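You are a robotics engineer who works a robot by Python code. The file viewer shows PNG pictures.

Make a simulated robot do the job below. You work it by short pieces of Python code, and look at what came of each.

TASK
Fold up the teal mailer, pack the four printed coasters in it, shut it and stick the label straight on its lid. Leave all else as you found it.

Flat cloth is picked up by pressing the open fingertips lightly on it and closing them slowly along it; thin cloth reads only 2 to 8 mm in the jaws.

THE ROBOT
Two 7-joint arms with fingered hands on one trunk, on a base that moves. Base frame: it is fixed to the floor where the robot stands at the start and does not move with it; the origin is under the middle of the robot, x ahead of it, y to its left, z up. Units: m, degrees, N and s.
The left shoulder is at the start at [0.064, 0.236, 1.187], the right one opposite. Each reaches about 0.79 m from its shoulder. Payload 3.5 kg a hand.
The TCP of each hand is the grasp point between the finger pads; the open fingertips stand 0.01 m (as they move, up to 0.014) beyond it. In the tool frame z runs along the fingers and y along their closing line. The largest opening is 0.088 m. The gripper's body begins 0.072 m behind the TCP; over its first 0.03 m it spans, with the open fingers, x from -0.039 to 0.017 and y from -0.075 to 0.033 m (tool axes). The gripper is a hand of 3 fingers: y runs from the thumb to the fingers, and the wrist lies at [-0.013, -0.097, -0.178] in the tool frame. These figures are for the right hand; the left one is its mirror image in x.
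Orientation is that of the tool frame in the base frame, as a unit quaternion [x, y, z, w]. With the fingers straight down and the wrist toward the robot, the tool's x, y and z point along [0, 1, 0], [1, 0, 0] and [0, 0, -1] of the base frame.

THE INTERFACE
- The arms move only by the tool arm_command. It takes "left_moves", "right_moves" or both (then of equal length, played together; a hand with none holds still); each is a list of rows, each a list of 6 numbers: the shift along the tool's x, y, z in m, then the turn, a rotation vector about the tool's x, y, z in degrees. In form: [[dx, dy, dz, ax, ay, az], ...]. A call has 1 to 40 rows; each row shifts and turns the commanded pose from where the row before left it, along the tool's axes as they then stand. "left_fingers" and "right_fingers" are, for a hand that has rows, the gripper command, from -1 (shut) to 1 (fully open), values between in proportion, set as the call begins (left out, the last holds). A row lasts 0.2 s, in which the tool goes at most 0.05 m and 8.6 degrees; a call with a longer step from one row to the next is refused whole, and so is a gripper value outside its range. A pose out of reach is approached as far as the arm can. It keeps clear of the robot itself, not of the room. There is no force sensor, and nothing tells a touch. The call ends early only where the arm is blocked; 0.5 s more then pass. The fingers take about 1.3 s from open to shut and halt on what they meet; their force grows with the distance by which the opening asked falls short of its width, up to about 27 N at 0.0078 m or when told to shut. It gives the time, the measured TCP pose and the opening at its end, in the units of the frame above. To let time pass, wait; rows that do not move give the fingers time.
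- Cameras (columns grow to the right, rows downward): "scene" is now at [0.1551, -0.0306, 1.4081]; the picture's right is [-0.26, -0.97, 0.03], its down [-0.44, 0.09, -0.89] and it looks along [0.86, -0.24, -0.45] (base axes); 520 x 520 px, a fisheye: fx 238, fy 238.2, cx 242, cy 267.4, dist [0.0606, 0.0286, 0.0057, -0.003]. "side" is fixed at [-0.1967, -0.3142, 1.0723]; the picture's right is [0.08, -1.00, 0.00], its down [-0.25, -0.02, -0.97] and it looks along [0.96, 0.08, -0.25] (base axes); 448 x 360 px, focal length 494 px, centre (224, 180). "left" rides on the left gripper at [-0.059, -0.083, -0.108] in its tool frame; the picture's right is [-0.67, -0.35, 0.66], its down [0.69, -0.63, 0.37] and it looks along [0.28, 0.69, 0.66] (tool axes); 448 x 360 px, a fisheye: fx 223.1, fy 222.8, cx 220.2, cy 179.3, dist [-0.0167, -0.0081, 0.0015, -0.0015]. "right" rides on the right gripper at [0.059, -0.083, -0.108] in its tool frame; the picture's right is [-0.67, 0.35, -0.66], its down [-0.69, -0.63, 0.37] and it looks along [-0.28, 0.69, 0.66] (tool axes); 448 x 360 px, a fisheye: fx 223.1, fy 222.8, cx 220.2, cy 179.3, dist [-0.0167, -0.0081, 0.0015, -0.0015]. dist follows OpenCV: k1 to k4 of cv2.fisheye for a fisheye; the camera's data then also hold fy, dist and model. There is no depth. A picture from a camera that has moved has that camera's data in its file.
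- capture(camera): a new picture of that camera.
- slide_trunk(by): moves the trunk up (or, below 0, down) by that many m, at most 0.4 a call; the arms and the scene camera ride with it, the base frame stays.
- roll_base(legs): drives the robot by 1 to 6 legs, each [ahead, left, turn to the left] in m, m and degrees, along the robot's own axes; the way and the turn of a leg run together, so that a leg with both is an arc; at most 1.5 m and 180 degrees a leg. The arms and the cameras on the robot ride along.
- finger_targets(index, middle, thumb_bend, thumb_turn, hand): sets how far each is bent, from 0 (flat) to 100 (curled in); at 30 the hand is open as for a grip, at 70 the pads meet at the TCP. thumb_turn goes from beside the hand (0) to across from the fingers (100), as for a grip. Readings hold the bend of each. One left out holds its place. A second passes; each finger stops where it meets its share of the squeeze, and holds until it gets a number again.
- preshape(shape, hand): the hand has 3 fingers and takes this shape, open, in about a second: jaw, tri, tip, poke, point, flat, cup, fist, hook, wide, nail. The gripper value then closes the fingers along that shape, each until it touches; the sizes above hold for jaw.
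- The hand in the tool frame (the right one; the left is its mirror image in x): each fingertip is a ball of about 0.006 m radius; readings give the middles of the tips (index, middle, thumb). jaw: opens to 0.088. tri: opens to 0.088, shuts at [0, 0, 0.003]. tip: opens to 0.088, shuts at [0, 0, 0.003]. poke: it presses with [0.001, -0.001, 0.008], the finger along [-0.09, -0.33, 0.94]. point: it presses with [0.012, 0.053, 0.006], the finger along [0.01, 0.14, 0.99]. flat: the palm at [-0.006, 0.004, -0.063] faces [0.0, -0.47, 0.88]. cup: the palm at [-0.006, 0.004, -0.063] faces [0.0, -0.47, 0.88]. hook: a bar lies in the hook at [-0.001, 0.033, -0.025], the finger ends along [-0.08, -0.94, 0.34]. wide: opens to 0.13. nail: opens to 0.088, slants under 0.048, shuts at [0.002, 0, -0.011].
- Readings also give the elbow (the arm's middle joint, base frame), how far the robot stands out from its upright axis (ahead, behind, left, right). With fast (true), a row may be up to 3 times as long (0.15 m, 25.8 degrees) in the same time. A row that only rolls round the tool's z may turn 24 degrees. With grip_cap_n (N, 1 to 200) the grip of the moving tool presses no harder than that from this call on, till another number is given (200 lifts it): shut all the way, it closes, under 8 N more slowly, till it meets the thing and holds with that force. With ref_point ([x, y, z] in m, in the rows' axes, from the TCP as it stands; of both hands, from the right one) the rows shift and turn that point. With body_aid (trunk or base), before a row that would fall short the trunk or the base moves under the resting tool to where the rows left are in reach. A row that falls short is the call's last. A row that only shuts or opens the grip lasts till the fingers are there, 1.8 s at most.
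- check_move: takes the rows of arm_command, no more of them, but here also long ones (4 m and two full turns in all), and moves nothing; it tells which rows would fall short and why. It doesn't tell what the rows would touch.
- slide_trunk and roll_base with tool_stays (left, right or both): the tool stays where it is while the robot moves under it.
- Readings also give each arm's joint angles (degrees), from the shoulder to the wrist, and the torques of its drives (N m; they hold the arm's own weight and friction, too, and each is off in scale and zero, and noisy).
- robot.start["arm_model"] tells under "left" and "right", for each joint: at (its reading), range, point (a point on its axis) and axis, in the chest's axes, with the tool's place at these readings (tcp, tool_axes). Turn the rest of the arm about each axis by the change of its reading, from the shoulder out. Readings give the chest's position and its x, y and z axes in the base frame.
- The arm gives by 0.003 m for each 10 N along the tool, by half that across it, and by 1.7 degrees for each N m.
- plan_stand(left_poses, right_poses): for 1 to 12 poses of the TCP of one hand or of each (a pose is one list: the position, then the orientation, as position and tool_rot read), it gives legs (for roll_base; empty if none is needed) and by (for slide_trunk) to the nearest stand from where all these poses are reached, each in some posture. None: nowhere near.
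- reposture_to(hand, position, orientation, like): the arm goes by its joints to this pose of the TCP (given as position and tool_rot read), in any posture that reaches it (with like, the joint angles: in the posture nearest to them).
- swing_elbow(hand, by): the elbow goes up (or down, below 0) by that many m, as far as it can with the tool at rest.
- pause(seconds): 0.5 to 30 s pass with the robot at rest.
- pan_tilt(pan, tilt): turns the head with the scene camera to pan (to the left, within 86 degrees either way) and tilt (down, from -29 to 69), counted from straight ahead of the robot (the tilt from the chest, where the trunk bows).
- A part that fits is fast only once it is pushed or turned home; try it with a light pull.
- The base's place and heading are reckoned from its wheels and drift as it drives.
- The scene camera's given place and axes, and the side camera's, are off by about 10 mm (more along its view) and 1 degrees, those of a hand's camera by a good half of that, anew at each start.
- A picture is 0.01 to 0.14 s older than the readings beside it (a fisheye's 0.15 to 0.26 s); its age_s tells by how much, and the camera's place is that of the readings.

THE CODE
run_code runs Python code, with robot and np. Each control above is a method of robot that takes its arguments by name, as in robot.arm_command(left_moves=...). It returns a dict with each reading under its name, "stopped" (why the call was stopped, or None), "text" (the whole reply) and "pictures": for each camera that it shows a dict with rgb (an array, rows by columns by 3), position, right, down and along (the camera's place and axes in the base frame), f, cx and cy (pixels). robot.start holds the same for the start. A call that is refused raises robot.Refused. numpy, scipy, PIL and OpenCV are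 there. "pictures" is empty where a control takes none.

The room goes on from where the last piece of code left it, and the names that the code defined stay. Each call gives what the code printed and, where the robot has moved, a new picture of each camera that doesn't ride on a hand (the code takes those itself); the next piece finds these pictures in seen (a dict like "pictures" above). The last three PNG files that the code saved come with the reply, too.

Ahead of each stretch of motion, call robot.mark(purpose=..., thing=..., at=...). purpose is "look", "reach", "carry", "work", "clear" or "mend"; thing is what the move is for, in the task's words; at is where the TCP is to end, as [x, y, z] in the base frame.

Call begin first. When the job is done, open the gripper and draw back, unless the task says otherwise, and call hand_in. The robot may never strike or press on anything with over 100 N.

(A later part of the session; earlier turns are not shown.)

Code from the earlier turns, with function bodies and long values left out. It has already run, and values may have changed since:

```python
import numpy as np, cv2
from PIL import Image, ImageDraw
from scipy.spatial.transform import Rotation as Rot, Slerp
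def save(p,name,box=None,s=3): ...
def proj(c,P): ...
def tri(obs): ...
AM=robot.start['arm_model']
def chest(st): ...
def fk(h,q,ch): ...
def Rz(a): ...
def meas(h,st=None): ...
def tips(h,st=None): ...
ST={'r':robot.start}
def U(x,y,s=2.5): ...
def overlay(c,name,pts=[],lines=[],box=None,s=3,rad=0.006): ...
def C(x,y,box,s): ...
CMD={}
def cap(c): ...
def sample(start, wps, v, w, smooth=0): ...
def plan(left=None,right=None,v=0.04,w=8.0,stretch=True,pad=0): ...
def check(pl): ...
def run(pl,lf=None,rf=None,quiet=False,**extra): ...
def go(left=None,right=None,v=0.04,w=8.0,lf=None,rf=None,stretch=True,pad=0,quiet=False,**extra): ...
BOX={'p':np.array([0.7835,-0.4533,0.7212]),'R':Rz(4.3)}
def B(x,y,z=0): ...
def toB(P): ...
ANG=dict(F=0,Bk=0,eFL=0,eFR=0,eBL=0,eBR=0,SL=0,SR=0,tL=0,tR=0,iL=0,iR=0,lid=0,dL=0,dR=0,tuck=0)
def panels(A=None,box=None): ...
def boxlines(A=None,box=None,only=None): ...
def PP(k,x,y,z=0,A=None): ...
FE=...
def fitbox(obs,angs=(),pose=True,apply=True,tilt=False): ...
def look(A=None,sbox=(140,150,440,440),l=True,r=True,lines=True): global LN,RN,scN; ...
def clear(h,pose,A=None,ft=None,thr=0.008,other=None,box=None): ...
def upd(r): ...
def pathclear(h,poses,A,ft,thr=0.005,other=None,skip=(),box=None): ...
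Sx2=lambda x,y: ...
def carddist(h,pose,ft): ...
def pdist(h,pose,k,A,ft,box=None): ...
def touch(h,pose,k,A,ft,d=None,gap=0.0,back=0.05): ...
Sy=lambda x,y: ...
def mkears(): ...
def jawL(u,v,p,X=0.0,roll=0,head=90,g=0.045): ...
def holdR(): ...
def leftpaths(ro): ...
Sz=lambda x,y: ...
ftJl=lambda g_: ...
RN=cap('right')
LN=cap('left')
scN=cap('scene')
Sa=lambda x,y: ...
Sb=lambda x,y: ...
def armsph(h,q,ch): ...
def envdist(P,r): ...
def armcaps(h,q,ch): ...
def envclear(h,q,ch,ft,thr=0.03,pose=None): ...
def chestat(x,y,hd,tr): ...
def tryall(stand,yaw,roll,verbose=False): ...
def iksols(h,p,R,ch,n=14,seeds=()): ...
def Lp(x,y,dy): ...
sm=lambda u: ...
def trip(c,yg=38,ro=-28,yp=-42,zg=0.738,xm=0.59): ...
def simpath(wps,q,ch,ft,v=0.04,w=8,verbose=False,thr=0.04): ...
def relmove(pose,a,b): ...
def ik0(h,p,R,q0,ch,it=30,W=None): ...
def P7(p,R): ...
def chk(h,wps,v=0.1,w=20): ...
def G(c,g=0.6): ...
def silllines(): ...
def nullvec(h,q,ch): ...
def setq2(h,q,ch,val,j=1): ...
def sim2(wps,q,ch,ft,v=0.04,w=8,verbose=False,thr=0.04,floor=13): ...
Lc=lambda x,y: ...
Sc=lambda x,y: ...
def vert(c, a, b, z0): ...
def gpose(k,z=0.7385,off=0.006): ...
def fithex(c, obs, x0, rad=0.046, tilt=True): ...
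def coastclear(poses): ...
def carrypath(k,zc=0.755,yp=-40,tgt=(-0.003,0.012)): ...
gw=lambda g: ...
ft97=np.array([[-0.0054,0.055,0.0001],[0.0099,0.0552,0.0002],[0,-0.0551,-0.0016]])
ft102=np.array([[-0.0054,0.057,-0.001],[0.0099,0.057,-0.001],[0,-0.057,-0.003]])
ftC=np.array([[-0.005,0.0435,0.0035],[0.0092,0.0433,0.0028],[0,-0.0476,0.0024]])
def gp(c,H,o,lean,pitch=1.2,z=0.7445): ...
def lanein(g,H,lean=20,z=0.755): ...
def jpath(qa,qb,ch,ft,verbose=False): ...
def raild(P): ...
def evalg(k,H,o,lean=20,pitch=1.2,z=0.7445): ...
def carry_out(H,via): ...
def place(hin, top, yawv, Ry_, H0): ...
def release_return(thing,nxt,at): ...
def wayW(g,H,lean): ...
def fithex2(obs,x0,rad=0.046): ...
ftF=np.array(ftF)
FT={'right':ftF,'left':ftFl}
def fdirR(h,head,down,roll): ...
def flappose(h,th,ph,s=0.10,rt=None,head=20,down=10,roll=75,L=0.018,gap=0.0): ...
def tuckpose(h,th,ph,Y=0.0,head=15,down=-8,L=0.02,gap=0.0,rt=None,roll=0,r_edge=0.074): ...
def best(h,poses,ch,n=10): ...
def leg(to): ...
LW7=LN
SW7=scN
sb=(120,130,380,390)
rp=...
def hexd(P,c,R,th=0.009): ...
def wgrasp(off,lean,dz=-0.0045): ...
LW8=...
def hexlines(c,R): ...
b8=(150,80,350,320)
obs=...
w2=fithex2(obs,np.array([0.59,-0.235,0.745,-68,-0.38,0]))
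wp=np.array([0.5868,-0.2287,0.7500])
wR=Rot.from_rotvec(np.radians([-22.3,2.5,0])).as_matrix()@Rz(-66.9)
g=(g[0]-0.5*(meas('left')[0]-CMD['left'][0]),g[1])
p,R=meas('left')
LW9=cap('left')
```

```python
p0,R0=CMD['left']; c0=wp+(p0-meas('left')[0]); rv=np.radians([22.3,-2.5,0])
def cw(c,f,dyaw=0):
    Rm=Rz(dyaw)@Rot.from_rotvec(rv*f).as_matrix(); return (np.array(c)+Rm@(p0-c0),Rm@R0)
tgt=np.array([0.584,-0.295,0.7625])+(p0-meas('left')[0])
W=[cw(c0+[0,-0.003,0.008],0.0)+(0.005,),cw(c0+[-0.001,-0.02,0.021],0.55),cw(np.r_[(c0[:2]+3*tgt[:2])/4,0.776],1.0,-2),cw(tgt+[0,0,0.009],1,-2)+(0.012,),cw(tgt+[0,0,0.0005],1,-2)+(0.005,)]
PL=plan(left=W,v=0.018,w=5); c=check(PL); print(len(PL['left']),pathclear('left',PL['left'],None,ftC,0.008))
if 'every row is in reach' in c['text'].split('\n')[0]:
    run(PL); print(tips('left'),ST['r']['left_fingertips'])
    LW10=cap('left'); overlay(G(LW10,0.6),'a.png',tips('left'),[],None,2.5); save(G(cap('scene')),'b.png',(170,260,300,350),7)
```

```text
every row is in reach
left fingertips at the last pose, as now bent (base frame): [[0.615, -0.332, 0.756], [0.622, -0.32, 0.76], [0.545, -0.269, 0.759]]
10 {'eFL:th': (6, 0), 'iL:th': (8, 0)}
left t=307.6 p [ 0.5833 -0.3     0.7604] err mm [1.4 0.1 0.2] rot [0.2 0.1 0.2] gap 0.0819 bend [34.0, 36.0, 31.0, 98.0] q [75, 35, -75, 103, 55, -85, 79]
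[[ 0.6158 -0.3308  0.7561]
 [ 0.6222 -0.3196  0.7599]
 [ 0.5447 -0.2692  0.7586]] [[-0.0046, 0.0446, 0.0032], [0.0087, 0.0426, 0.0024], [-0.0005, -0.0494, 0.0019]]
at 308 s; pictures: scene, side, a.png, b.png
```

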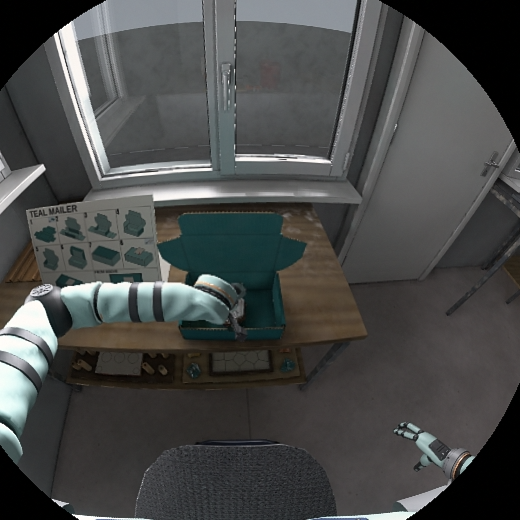

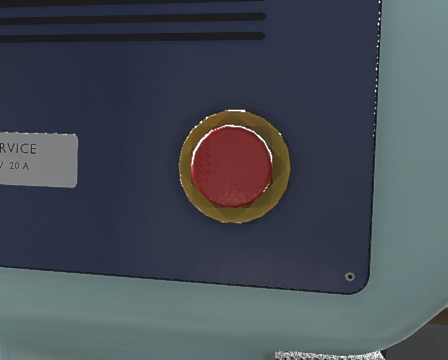

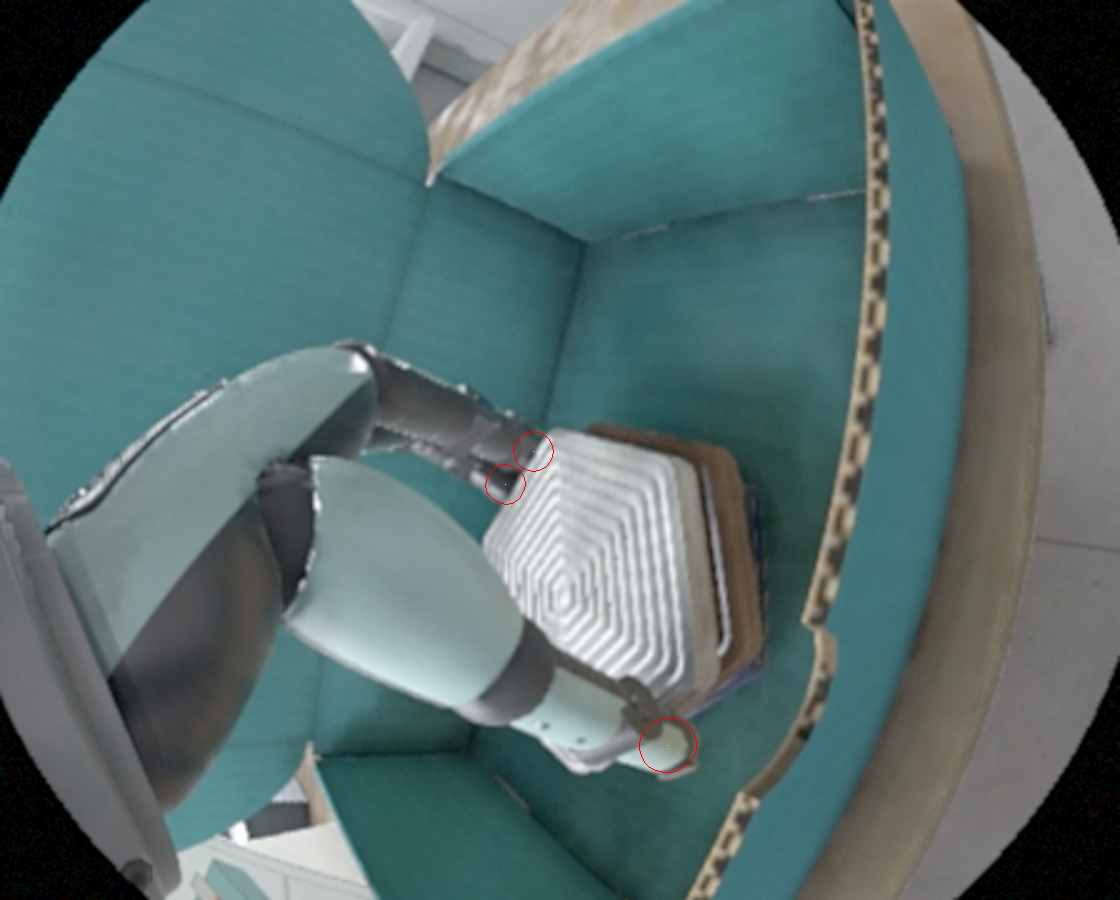

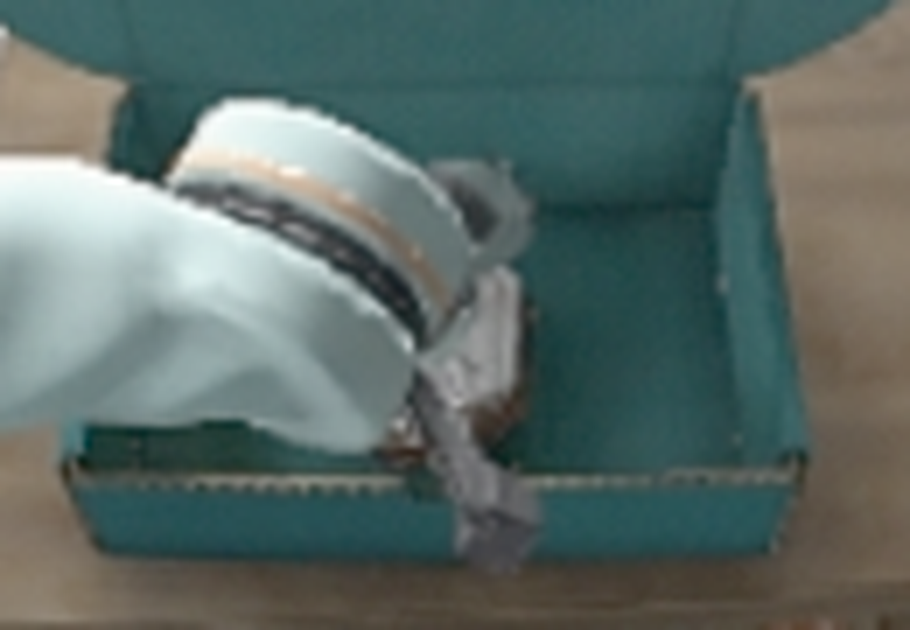

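```python
def simh(h,wps,q,ch,start=None,v=0.04,w=8,verbose=False):
    rg=np.array(AM[h]['range']); q=np.array(q,float); start=start or fk(h,q,ch)[:2]
    f,T=sample(start,wps,v,w); n=max(1,int(np.ceil(T))); mg=999; Q=[]; jm=0
    for i in range(n):
        p,R=f(T*(i+1)/n); q2,pts=ik0(h,p,R,q,ch); jm=max(jm,np.abs(q2-q).max()); q=q2; Q.append(q); mg=min(mg,np.minimum(q-rg[:,0],rg[:,1]-q).min())
        if verbose: print(i,p.round(3),q.round().astype(int),fk(h,q,ch)[2][3].round(2))
    return round(mg),round(jm),np.array(Q)
ch=chest(ST['r'])
TK=[tuckpose('right',14.3,0,down=8,gap=0.009,L=0.035),tuckpose('right',16,0,down=6,gap=-0.001,L=0.03),tuckpose('right',24,5,down=-2,gap=-0.003,L=0.027),tuckpose('right',26,25,down=-8,gap=-0.003,L=0.024),tuckpose('right',26,50,down=-8,gap=-0.002,L=0.022),
    tuckpose('right',25,72,down=-8,gap=-0.002,L=0.02),tuckpose('right',24,95,down=0,gap=-0.001,rt=0.054),tuckpose('right',22,118,down=8,gap=-0.001,rt=0.054)]
for p in TK: print(toB(p[0]+p[1]@ftF[0]).round(3),p[0].round(3))
Rin=[(np.array([0.33,-0.58,0.86]),Slerp([0,1],Rot.from_matrix([CMD['right'][1],TK[0][1]]))(0.4).as_matrix()),(TK[0][0]+[-0.09,-0.07,0.01],TK[0][1]),TK[0]]
mg,jm,Q=simh('right',Rin+TK[1:],ST['r']['right_joint angles'],ch,CMD['right'],verbose=True); print(mg,jm)
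Lpre=flappose('left',14.3,0,gap=0.012,roll=70); print(toB(Lpre[0]),Lpre[0])
p,R=CMD['left']; Lout=[(p+[-0.004,0.004,0.04],R),(p+[-0.02,0.04,0.085],Slerp([0,1],Rot.from_matrix([R,Lpre[1]]))(0.15).as_matrix()),(Lpre[0]+[-0.07,0.0,0.0],Lpre[1])]
mg,jm,Q=simh('left',Lout+[Lpre]+[flappose('left',th,ph,roll=70,rt=rt) for th,ph,rt in [(20,30,None),(20,60,None),(20,100,0.032),(58,100,0.03)]],ST['r']['left_joint angles'],ch,CMD['left'],verbose=True); print(mg,jm)
```

```text
[0.08  0.009 0.31 ] [ 0.607 -0.326  0.991]
[0.067 0.008 0.3  ] [ 0.595 -0.326  0.979]
[0.026 0.007 0.291] [ 0.561 -0.321  0.961]
[-0.006  0.006  0.274] [ 0.534 -0.317  0.938]
[-0.026  0.006  0.246] [ 0.515 -0.316  0.91 ]
[-0.029  0.005  0.219] [ 0.512 -0.316  0.882]
[-0.022  0.     0.197] [ 0.51  -0.323  0.869]
[-0.012  0.     0.185] [ 0.514 -0.325  0.866]
0 [ 0.19  -0.655  0.723] [-65  55  17 137  57 -22   0] [-0.13 -0.69  1.07]
1 [ 0.216 -0.641  0.748] [-62  53  21 143  57 -31   8] [-0.13 -0.69  1.06]
2 [ 0.242 -0.627  0.774] [-58  52  24 148  57 -39  16] [-0.13 -0.69  1.04]
3 [ 0.268 -0.613  0.799] [-53  54  26 152  58 -47  26] [-0.11 -0.71  1.03]
4 [ 0.294 -0.599  0.825] [-46  58  28 155  59 -55  36] [-0.09 -0.73  1.02]
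5 [ 0.32  -0.586  0.85 ] [-38  64  28 157  62 -63  48] [-0.05 -0.75  1.01]
6 [ 0.345 -0.565  0.871] [-27  71  25 159  63 -70  61] [ 0.   -0.78  1.01]
7 [ 0.369 -0.541  0.889] [-12  79  15 160  63 -75  76] [ 0.06 -0.8   1.03]
8 [ 0.394 -0.517  0.908] [ 11  86  -2 160  65 -81  89] [ 0.13 -0.8   1.05]
9 [ 0.418 -0.493  0.926] [ 33  80 -17 159  70 -93  96] [ 0.19 -0.79  1.03]
10 [ 0.443 -0.469  0.945] [  48   73  -26  156   75 -104  101] [ 0.24 -0.77  1.02]
11 [ 0.467 -0.445  0.963] [  58   66  -32  152   78 -111  106] [ 0.29 -0.75  1.02]
12 [ 0.491 -0.421  0.981] [  66   60  -36  147   79 -116  108] [ 0.32 -0.73  1.02]
13 [ 0.516 -0.397  1.   ] [  72   55  -39  141   79 -119  109] [ 0.35 -0.7   1.03]
14 [ 0.546 -0.373  0.997] [  74   48  -42  134   75 -118  106] [ 0.37 -0.67  1.02]
15 [ 0.577 -0.349  0.994] [  76   43  -44  126   70 -115  102] [ 0.39 -0.65  1.01]
16 [ 0.607 -0.326  0.99 ] [  78   38  -46  117   65 -111   98] [ 0.4  -0.62  1.01]
17 [ 0.576 -0.323  0.969] [  72   38  -50  127   54 -112  104] [ 0.39 -0.63  0.98]
18 [ 0.545 -0.319  0.947] [  67   37  -56  135   40 -115  109] [ 0.37 -0.63  0.95]
19 [ 0.52  -0.316  0.917] [  62   37  -63  138   29 -116  112] [ 0.35 -0.63  0.93]
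20 [ 0.512 -0.316  0.882] [  59   37  -68  136   22 -112  113] [ 0.34 -0.64  0.92]
21 [ 0.51  -0.323  0.869] [  59   38  -64  136   33 -113  112] [ 0.34 -0.64  0.92]
22 [ 0.514 -0.325  0.866] [  60   37  -60  133   45 -115  110] [ 0.35 -0.64  0.93]
-16 23
[0.0145 0.1671 0.1534] [ 0.6233 -0.1424  0.8756]
0 [ 0.578 -0.296  0.798] [ 78  37 -73 107  61 -89  80] [0.46 0.03 1.  ]
1 [ 0.569 -0.276  0.825] [ 76  44 -69 115  63 -87  84] [0.46 0.07 1.01]
2 [ 0.562 -0.257  0.846] [ 74  50 -65 120  64 -83  86] [0.44 0.1  1.01]
3 [ 0.561 -0.245  0.849] [ 70  55 -62 122  62 -76  87] [0.43 0.12 1.01]
4 [ 0.56  -0.233  0.852] [ 65  59 -58 124  61 -69  87] [0.41 0.15 1.  ]
5 [ 0.559 -0.221  0.855] [ 60  62 -55 125  59 -61  88] [0.39 0.17 1.  ]
6 [ 0.558 -0.209  0.858] [ 55  66 -51 126  57 -53  89] [0.37 0.19 1.  ]
7 [ 0.557 -0.197  0.862] [ 50  68 -48 126  56 -45  91] [0.35 0.2  1.  ]
8 [ 0.556 -0.185  0.865] [ 44  71 -44 126  54 -37  92] [0.33 0.22 0.99]
9 [ 0.556 -0.172  0.868] [ 38  72 -41 126  52 -30  94] [0.32 0.23 0.99]
10 [ 0.555 -0.16   0.871] [ 32  73 -37 125  50 -23  96] [0.3  0.23 0.99]
11 [ 0.554 -0.148  0.874] [ 26  73 -33 124  49 -16  98] [0.28 0.24 0.98]
12 [ 0.573 -0.142  0.876] [ 29  73 -36 120  52 -11  96] [0.29 0.24 0.98]
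13 [ 0.612 -0.142  0.876] [ 42  74 -48 112  57  -5  93] [0.32 0.23 1.  ]
14 [ 0.598 -0.15   0.869] [ 36  71 -42 115  54 -10  94] [0.31 0.23 0.98]
15 [ 0.565 -0.167  0.861] [ 26  65 -33 121  48 -18  97] [0.28 0.22 0.94]
16 [ 0.552 -0.198  0.863] [ 25  57 -31 124  44 -27 101] [0.28 0.2  0.91]
17 [ 0.535 -0.206  0.844] [ 21  54 -31 125  40 -28 100] [0.27 0.19 0.89]
18 [ 0.512 -0.203  0.813] [ 15  52 -32 124  35 -24  97] [0.24 0.19 0.88]
18 13
at 308 s; pictures: none, as the robot has not moved
```

```python
slp=lambda a,b,t: Slerp([0,1],Rot.from_matrix([a,b]))(t).as_matrix()
Rin=[(np.array([0.33,-0.70,0.76]),slp(CMD['right'][1],TK[0][1],0.1)),(np.array([0.47,-0.60,0.90]),slp(CMD['right'][1],TK[0][1],0.4)),(np.array([0.515,-0.46,0.985]),slp(CMD['right'][1],TK[0][1],0.8)),(TK[0][0]+[-0.045,-0.03,0.008],TK[0][1]),TK[0]]
mg,jm,Q=simh('right',Rin+TK[1:],ST['r']['right_joint angles'],ch,CMD['right']); print(mg,jm,Q[::3].round().astype(int)); qT=Q[-1]
f,T=sample(CMD['right'],Rin,0.02,4); print(pathclear('right',[f(t) for t in np.arange(0,T+1)],None,ftF,0.02))
SEQ=[(14.3,0,None),(18,12,None),(20,30,None),(20,50,None),(20,68,None),(20,85,0.04),(20,100,0.032),(40,100,0.03),(58,100,0.03)]
for roll in (55,70):
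  for h in ('left','right'):
    P=[flappose(h,th,ph,roll=roll,rt=rt) for th,ph,rt in SEQ]
    if h=='left':
        for p_,(th,ph,rt) in zip(P,SEQ):
            A={'lid':th,'dL':ph,'dR':ph,'tuck':55}; T_=panels(A)[1]['dL']; tp=p_[0]+FT[h]@p_[1].T
            print(roll,th,ph,'tips(s,r,n)',(((tp-T_[1])@T_[0]-[0.1528,0.1125,0])*1e3).round().astype(int).tolist(),clear(h,p_,A,FT[h],0.012))
        Lpre=flappose('left',14.3,0,gap=0.012,roll=roll); p,R=CMD['left']
        mg,jm,Q=simh(h,[(p+[-0.004,0.004,0.04],R),(p+[-0.02,0.04,0.085],slp(R,Lpre[1],0.15)),(Lpre[0]+[-0.07,0,0],Lpre[1]),Lpre]+P,ST['r']['left_joint angles'],ch,CMD['left']); print(h,mg,jm,Q[-6:].round().astype(int).tolist())
    else:
        Rpre=flappose('right',18,0,gap=0.012,roll=roll)
        mg,jm,Q=simh(h,[(TK[-1][0]+[-0.03,-0.06,0.02],TK[-1][1]),(Rpre[0]+[-0.07,0,0],Rpre[1]),Rpre]+P,qT,ch,TK[-1]); print(h,mg,jm,Q[-6:].round().astype(int).tolist())
```

```text
2 20 [[ -62   59   16  133   59  -21    1]
 [ -46   70   21  130   67  -35   17]
 [ -30   79   21  135   68  -48   39]
 [   1   97    4  136   71  -52   62]
 [  47   81  -24  142   76  -85   83]
 [  72   59  -41  137   77 -108  102]
 [  81   40  -49  118   66 -108  100]
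 [  65   38  -65  138   31 -116  115]
 [  64   39  -63  133   46 -114  113]]
{}
55 14.3 0 tips(s,r,n) [[94, 63, -19], [79, 75, -29], [131, 66, 9]] {'dL:f': 0, 'dL:th': 6}
55 18 12 tips(s,r,n) [[93, 60, -18], [77, 69, -29], [131, 68, 6]] {'dL:f': 0, 'dL:th': 6}
55 20 30 tips(s,r,n) [[92, 55, -15], [76, 61, -29], [132, 69, 4]] {'dL:f': 0, 'dL:th': 5}
55 20 50 tips(s,r,n) [[92, 51, -11], [76, 52, -26], [132, 71, 2]] {'dL:f': 0, 'dL:th': 5}
55 20 68 tips(s,r,n) [[92, 48, -8], [76, 45, -23], [132, 72, -2]] {'dL:f': 0, 'dL:th': 5}
55 20 85 tips(s,r,n) [[100, 40, -8], [84, 33, -21], [139, 64, -10]] {'dL:f': 0, 'dL:th': 11}
55 20 100 tips(s,r,n) [[100, 32, -8], [84, 22, -19], [139, 55, -16]] {'dL:f': 0}
55 40 100 tips(s,r,n) [[100, 30, -8], [82, 26, -20], [145, 38, -13]] {'dL:f': 0, 'dL:th': 10}
55 58 100 tips(s,r,n) [[100, 30, -8], [82, 31, -21], [145, 24, -11]] {'dL:f': 0, 'dL:th': 5}
left 16 13 [[48, 77, -53, 112, 56, -11, 86], [40, 73, -44, 116, 50, -18, 91], [31, 69, -37, 123, 43, -24, 97], [30, 63, -35, 127, 40, -34, 101], [27, 59, -36, 128, 35, -35, 101], [20, 57, -36, 127, 29, -32, 99]]
right -2 15 [[50, 77, -55, 113, 41, -12, 102], [41, 75, -48, 119, 37, -18, 106], [34, 71, -42, 125, 32, -25, 109], [35, 65, -42, 127, 31, -34, 112], [30, 62, -42, 128, 26, -34, 112], [24, 59, -42, 127, 20, -32, 111]]
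70 14.3 0 tips(s,r,n) [[94, 63, -19], [75, 72, -27], [131, 73, 6]] {'dL:f': 0, 'dL:th': 7}
70 18 12 tips(s,r,n) [[93, 60, -18], [74, 67, -26], [132, 73, 2]] {'dL:f': 0, 'dL:th': 7}
70 20 30 tips(s,r,n) [[92, 55, -15], [73, 59, -25], [132, 73, -2]] {'dL:f': 0, 'dL:th': 7}
70 20 50 tips(s,r,n) [[92, 51, -11], [73, 52, -22], [132, 73, -5]] {'dL:f': 0, 'dL:th': 7}
70 20 68 tips(s,r,n) [[92, 48, -8], [73, 46, -19], [132, 71, -9]] {'dL:f': 0, 'dL:th': 8}
70 20 85 tips(s,r,n) [[100, 40, -8], [81, 35, -17], [140, 62, -16]] {'dL:f': 0}
70 20 100 tips(s,r,n) [[100, 32, -8], [81, 25, -16], [140, 51, -21]] {'dL:f': 0}
70 40 100 tips(s,r,n) [[100, 30, -8], [80, 30, -17], [144, 35, -19]] {'dL:f': 0}
70 58 100 tips(s,r,n) [[100, 30, -8], [81, 36, -18], [144, 21, -16]] {'SL:f': 11, 'tL:f': 9, 'iL:f': 9, 'dL:f': 0, 'dL:th': 9}
left 18 14 [[45, 75, -51, 111, 58, -4, 92], [35, 70, -40, 115, 54, -11, 94], [25, 65, -32, 121, 48, -18, 97], [24, 57, -30, 125, 44, -28, 101], [21, 54, -30, 126, 40, -28, 100], [15, 52, -32, 124, 35, -24, 97]]
right -2 14 [[41, 75, -48, 114, 37, -6, 112], [38, 72, -45, 116, 36, -10, 113], [29, 68, -38, 122, 32, -16, 114], [28, 61, -37, 126, 30, -26, 117], [25, 58, -37, 126, 27, -27, 116], [19, 55, -37, 125, 21, -23, 113]]
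at 308 s; pictures: none, as the robot has not moved
```

```python
robot.mark(purpose='clear',thing='white printed coaster',at=[0.56,-0.15,0.87])
p,R=CMD['left']; run({'left':[(p+[0,0,-0.002],R)]*2},lf=gw(0.1),grip_cap_n=200,quiet=True)
robot.mark(purpose='reach',thing='tuck flap of the teal mailer',at=TK[0][0].tolist())
r=upd(robot.preshape(shape='flat',hand='right'))
Lpre=flappose('left',14.3,0,gap=0.012,roll=75); p,R=CMD['left']
Lout=[(p+[-0.004,0.004,0.04],R),(p+[-0.02,0.04,0.087],slp(R,Lpre[1],0.15)),(Lpre[0]+[-0.075,0.0,0.0],Lpre[1])]
PL=plan(left=Lout,right=Rin,v=0.042,w=8,stretch=False); c=check(PL); print(len(PL['left']),pathclear('left',PL['left'],None,ft102,0.012))
print(pathclear('right',PL['right'],None,ftF,0.02,other=lambda i:(PL['left'][i],ft102)))
if 'every row is in reach' in c['text'].split('\n')[0]:
    run(PL); r=upd(robot.preshape(shape='flat',hand='left')); print(r['right_fingertips'],r['left_fingertips'],toB(tips('right')))
    look(sbox=(120,130,380,390),l=False)
```

```text
every row is in reach
left fingertips at the last pose, as now bent (base frame): [[0.601, -0.146, 0.883], [0.604, -0.141, 0.87], [0.493, -0.144, 0.882]]
right fingertips at the last pose, as now bent (base frame): [[0.671, -0.307, 1.034], [0.681, -0.323, 1.034], [0.625, -0.28, 1.041]]
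18 {}
{}
left t=314.6 p [ 0.5486 -0.1434  0.8802] err mm [0.6 1.1 0.7] rot [ 0.1 -0.   0.2] gap 0.0975 bend [26.0, 26.0, 5.0, 98.0] q [19, 70, -28, 125, 49, -13, 100]
right t=314.6 p [ 0.6051 -0.3312  0.9929] err mm [-1.9 -5.3  2.3] rot [-0.   0.1 -0.1] gap 0.0 bend [0.0, 0.0, 70.0, 0.0] q [81, 41, -49, 119, 67, -109, 100]
[[0.0099, 0.0795, -0.0198], [-0.0091, 0.0888, -0.0159], [0.0331, 0.0483, -0.0392]] [[-0.009, 0.0791, -0.0178], [0.0098, 0.0885, -0.0153], [-0.0428, 0.0426, -0.0372]] [[ 0.0797  0.0046  0.3164]
 [ 0.0943 -0.0111  0.3159]
 [ 0.039   0.0178  0.324 ]]
at 315 s; pictures: scene, side, a.png, c.png
```

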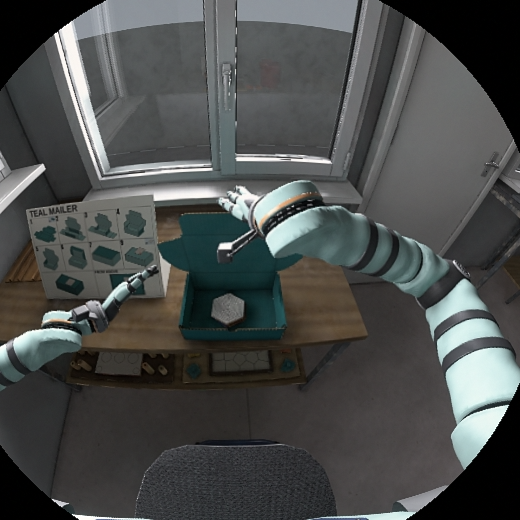

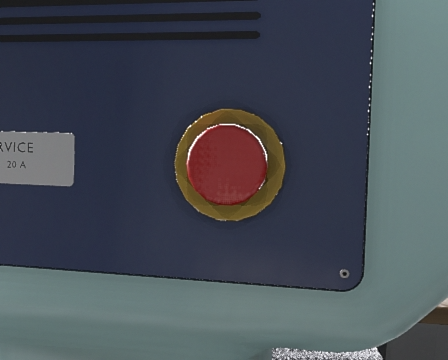

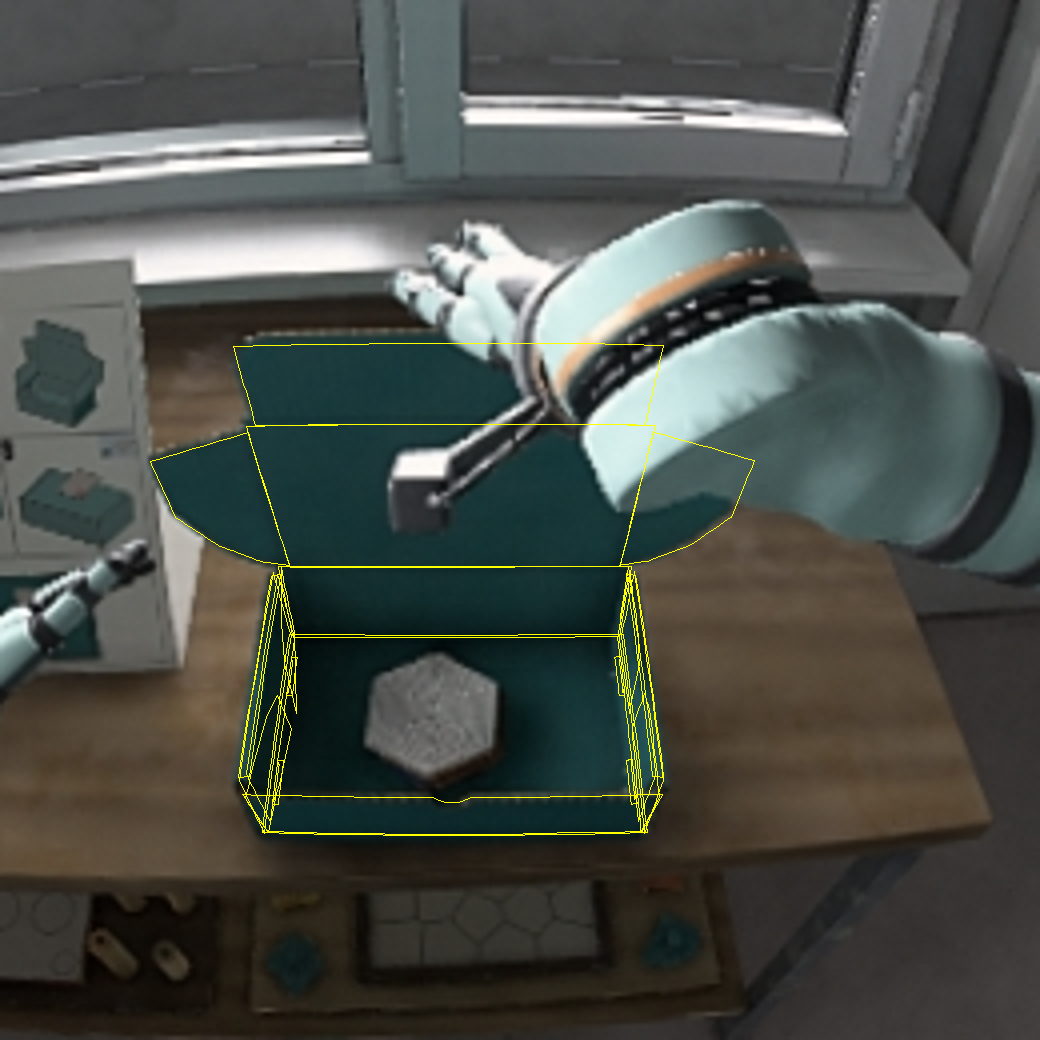

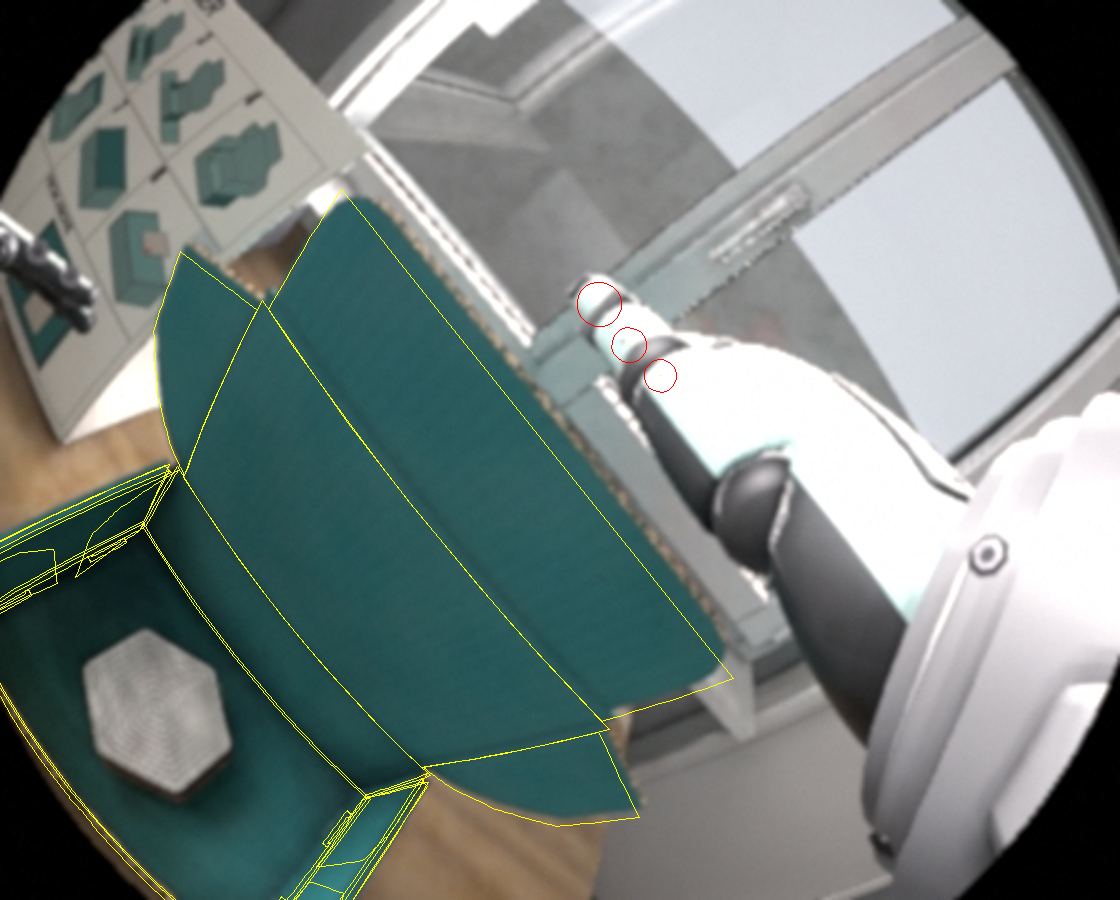

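```python
RT0=RN; ST0=scN; LT0=cap('left')
def lidortho(c,name,A=None,res=0.0004):
    T=panels(A)[1]['lid']; xs=np.arange(0.40,0.13,-res); ys=np.arange(0.20,-0.20,-res); X,Y=np.meshgrid(xs,ys,indexing='ij')
    P=np.stack([X,Y,0*X],-1)@T[0].T+T[1]; uv=proj(c,P).astype(np.float32)
    im=Image.fromarray(cv2.remap(G(c,0.5)['rgb'],uv[...,0],uv[...,1],cv2.INTER_CUBIC)); d=ImageDraw.Draw(im)
    for x in np.arange(0.14,0.40,0.02):
        d.text((2,(0.40-x)/res-5),'%.2f'%x,fill=(255,255,0))
        for y in np.arange(-0.18,0.19,0.02):
            a,b=(0.2-y)/res,(0.40-x)/res; d.line([(a-2,b),(a+2,b)],fill=(255,0,0)); d.line([(a,b-2),(a,b+2)],fill=(255,0,0))
    for y in np.arange(-0.18,0.19,0.02): d.text(((0.2-y)/res-12,2),'%.2f'%y,fill=(255,255,0))
    im.save(name)
lidortho(RT0,'a.png'); lidortho(SW7,'b.png'); lidortho(LT0,'c.png')
```

```text
at 315 s; pictures: a.png, b.png, c.png
```

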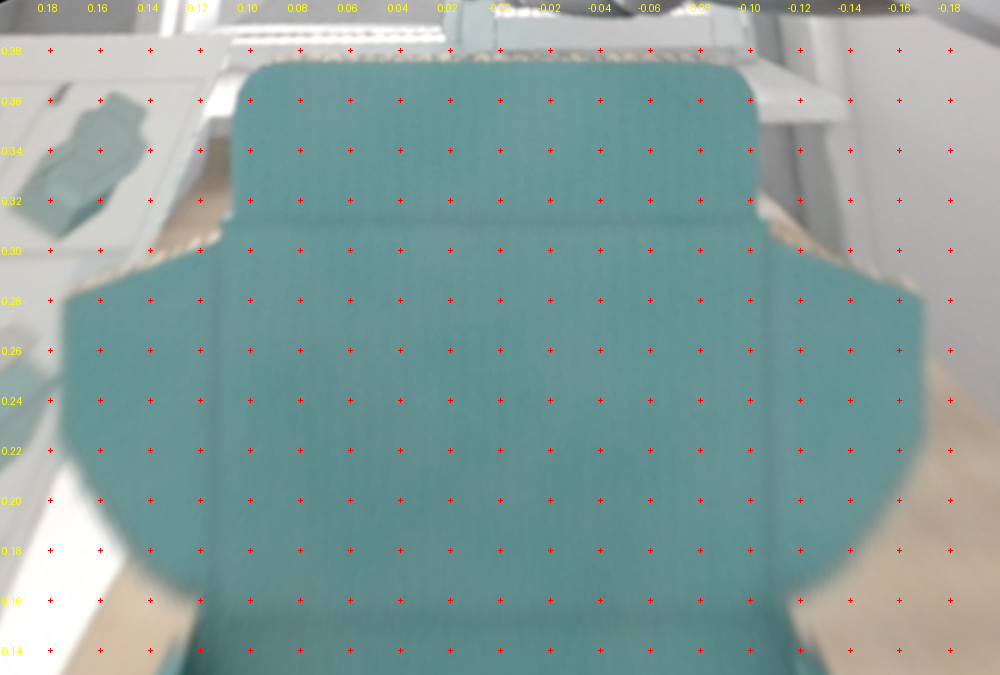

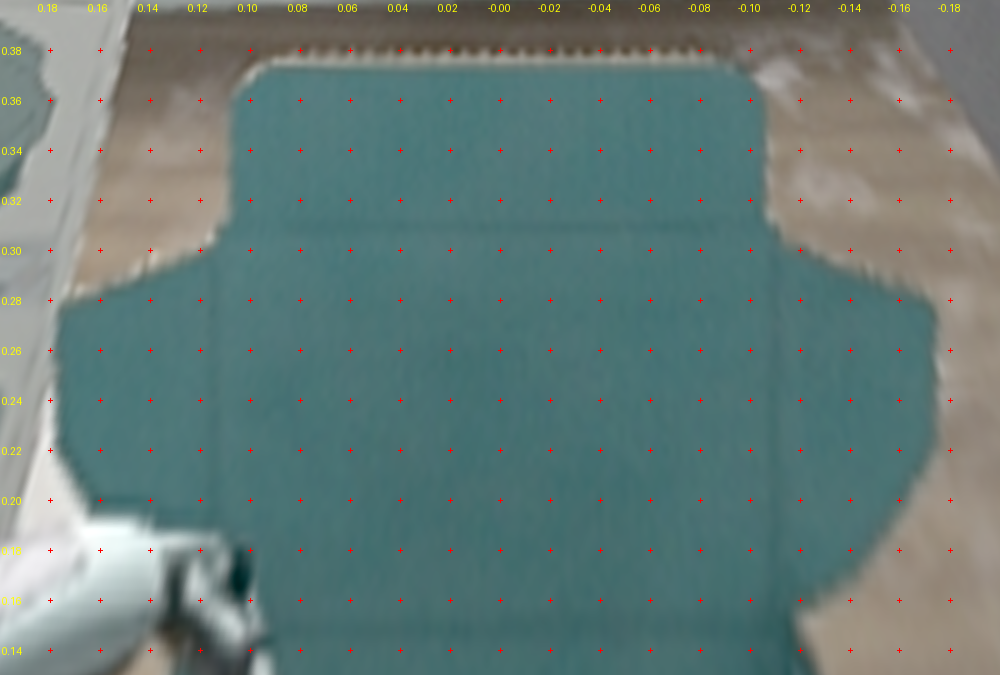

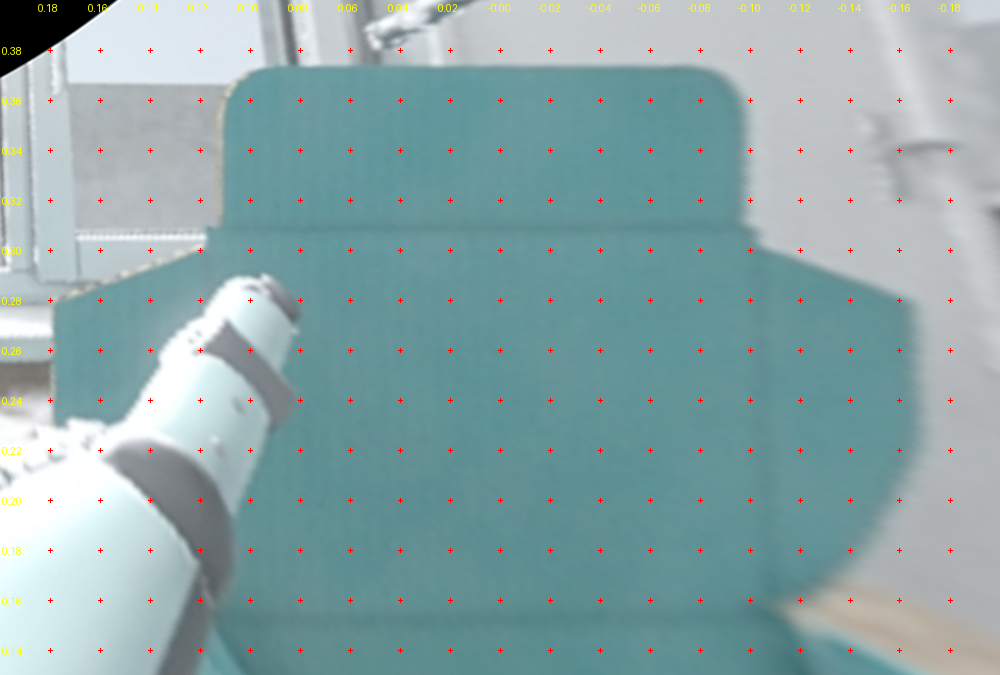

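```python
s5=open('lib5.py').read().replace("(.378,-.107),(.378,.107)","(.3755,-.107),(.3755,.107)").replace("(.225,s*.177),(.283,s*.177),(.303,s*.1125)","(.225,s*.175),(.280,s*.175),(.302,s*.1125)")
i0=s5.index('def panels'); i1=s5.index('def boxlines'); exec(s5[i0:i1])
FE.update(dR1=('dR',0.280,-0.175),dL1=('dL',0.280,0.175),tcL=('tuck',0.371,0.102),tcR=('tuck',0.371,-0.102),liL=('lid',0.309,0.110),liR=('lid',0.309,-0.110))
ANG['lid']=13.0; BOX['p']=B(0,0.001,0)
FT['right']=np.array([[0.0095,0.079,-0.019],[-0.009,0.0887,-0.016],[0.0335,0.048,-0.0395]]); FT['left']=FT['right']*[-1,1,1]; ftF=FT['right']; ftFl=FT['left']
re=0.0665
def TP(th,ph,**k): return tuckpose('right',th,ph,r_edge=re,**k)
T1=[TP(15,0,down=6,gap=-0.002,L=0.03)+(0.012,),TP(23,5,down=-2,gap=-0.004,L=0.027)+(0.015,),TP(25,25,down=-8,gap=-0.004,L=0.024)+(0.015,),TP(25,50,down=-8,gap=-0.003,L=0.022)+(0.015,)]
robot.mark(purpose='work',thing='tuck flap of the teal mailer',at=T1[-1][0].tolist())
PL=plan(right=T1,v=0.015,w=5); c=check(PL); print(len(PL['right']))
if 'every row is in reach' in c['text'].split('\n')[0]:
    run(PL); print(ST['r']['right_fingertips'])
    look(A={'lid':25,'tuck':50},sbox=(120,130,380,390))
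```

```text
every row is in reach
right fingertips at the last pose, as now bent (base frame): [[0.577, -0.299, 0.971], [0.59, -0.316, 0.974], [0.537, -0.281, 0.97]]
9
right t=317.7 p [ 0.5256 -0.3172  0.912 ] err mm [-2.7 -0.7  4.4] rot [ 0.2 -0.9  0.1] gap 0.0806 bend [0.0, 0.0, 70.0, 0.0] q [63, 38, -65, 137, 27, -114, 113]
[[0.0098, 0.0821, -0.0246], [-0.0082, 0.0907, -0.0199], [0.0331, 0.0483, -0.0392]]
at 318 s; pictures: scene, side, a.png, b.png, c.png
```

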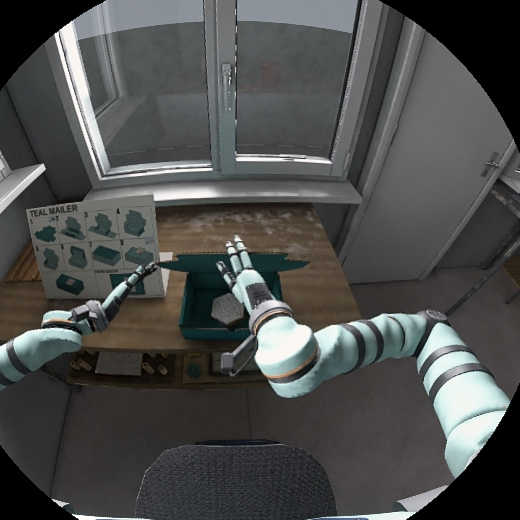

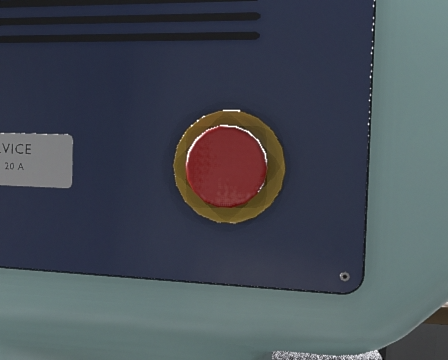

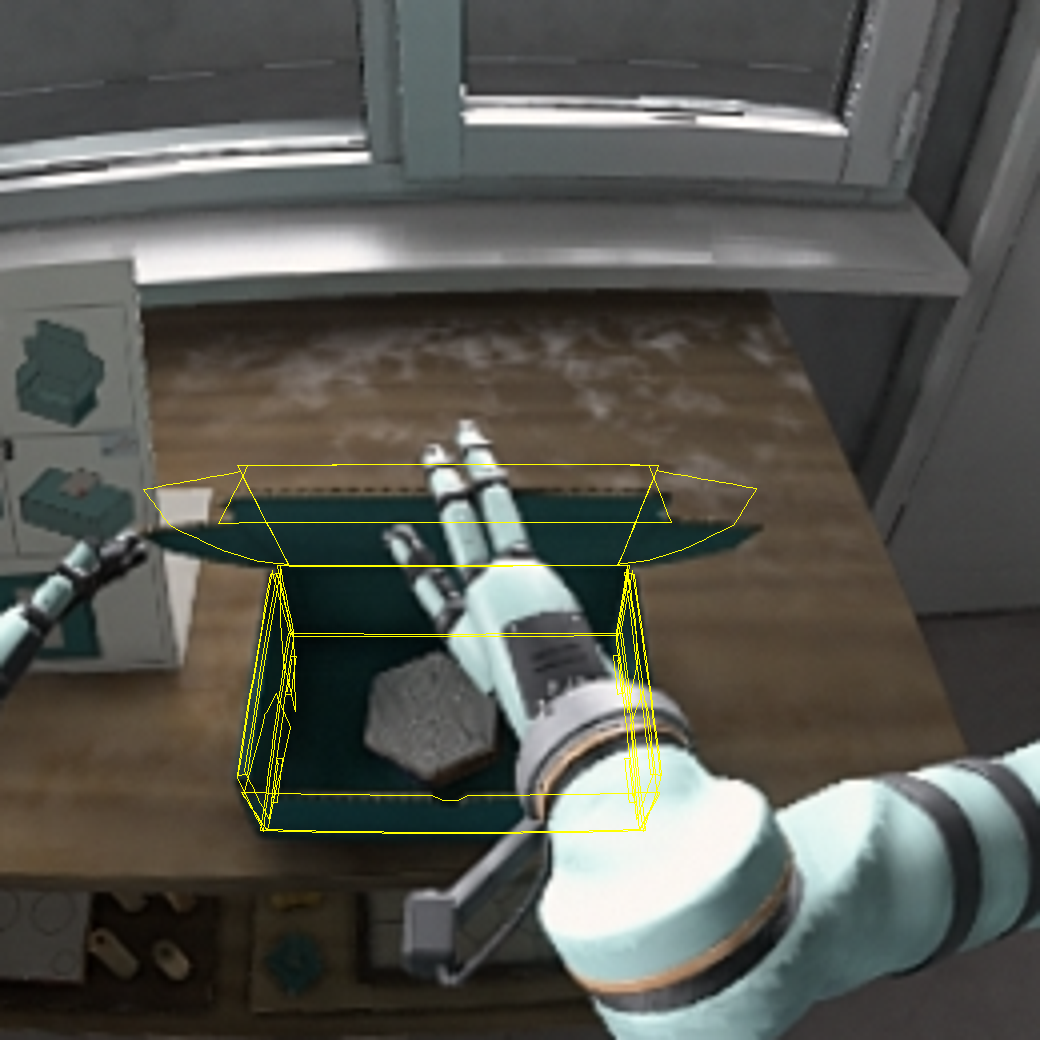

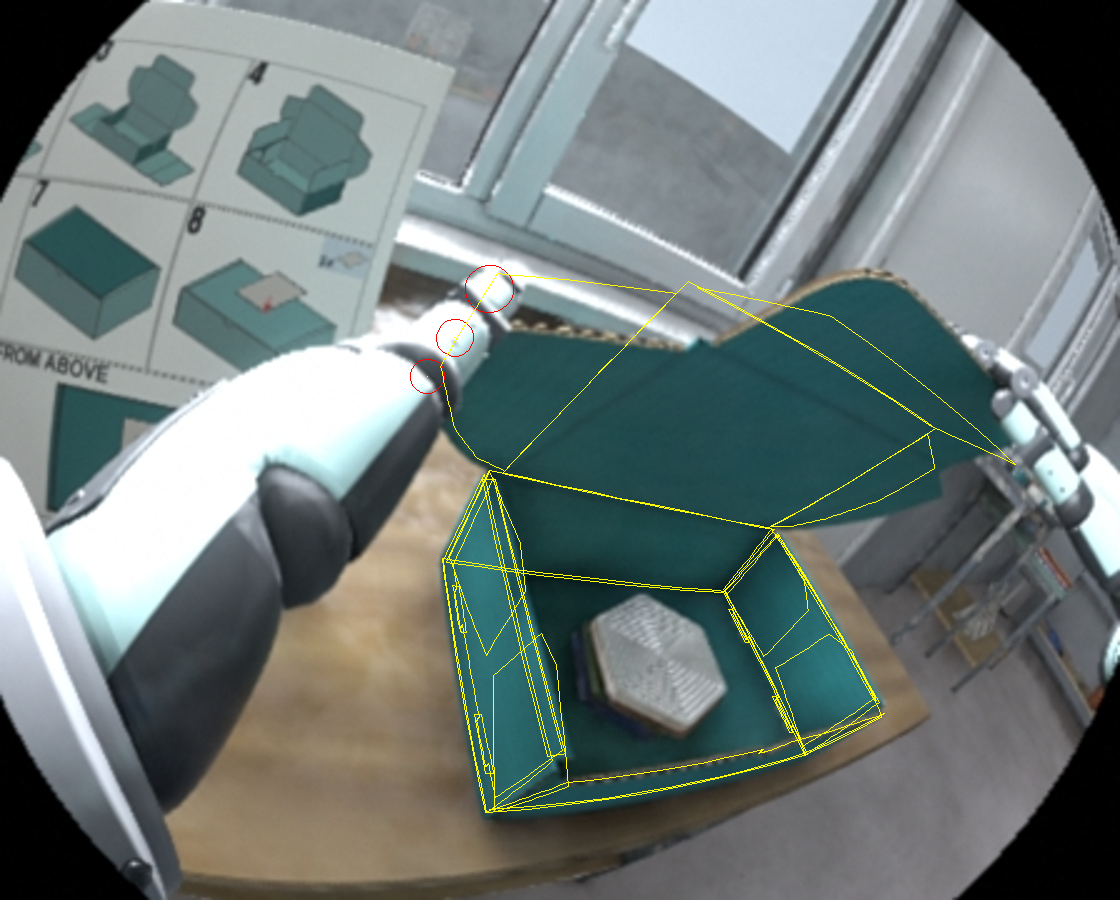

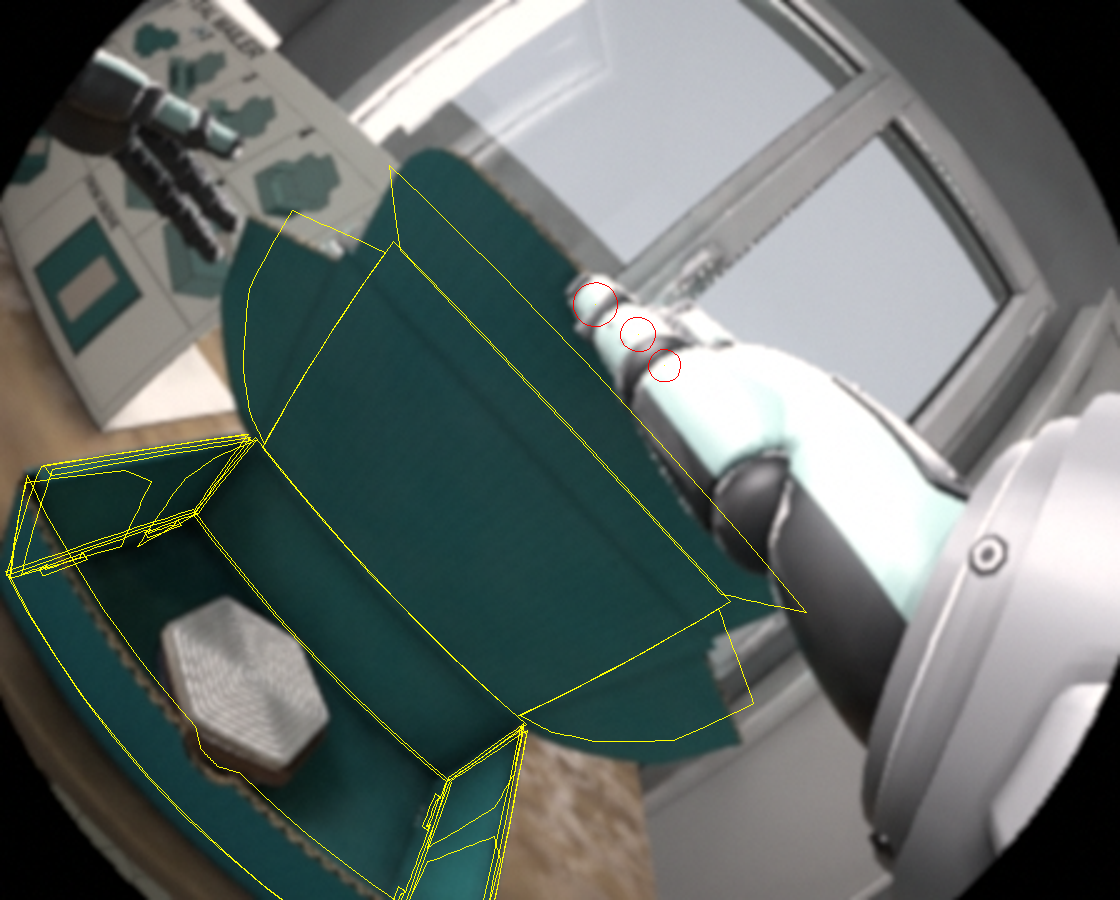

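```python
obs=[(scN,'dR1',C(764,527,sb,4)),(scN,'dL1',C(150,535,sb,4)),(scN,'tcR',C(666,492,sb,4)),(scN,'tcL',C(228,494,sb,4)),(LN,'liL',U(698,340)),(LN,'tcL',U(868,275)),(LN,'dR1',U(941,498)),(RN,'liL',U(348,250)),(RN,'tcL',U(428,149)),(RN,'dR1',U(741,744)),(RN,'dL1',U(247,220)),(RN,'liR',U(708,640))]
ANG['lid']=38; ANG['tuck']=-15
fitbox(obs,('lid','tuck'),pose=False)
print(toB(tips('right')), toB(PP('tuck',0.3755,0)), clear('right',meas('right'),None,None,0.01), clear('left',meas('left'),None,None,0.02))
```

```text
pose [ 0.5912 -0.306  -6.1264] {'lid': np.float64(36.3), 'tuck': np.float64(1.0)} res [-0.9  1.  -2.6 -0.8 -0.   0.9 -1.3  0.6  3.5  4.2  0.7 -0.1  0.7  0.5  1.7  1.   2.7 -3.   2.4 -1.6  3.3 -1.8  3.5  0.9]
[[-0.0176  0.0045  0.2589]
 [-0.0036 -0.0103  0.2603]
 [-0.0582  0.0177  0.2502]] [-0.0355  0.      0.2591] {'tuck:f': -8} {'dL:f': 3}
at 318 s; pictures: none, as the robot has not moved
```

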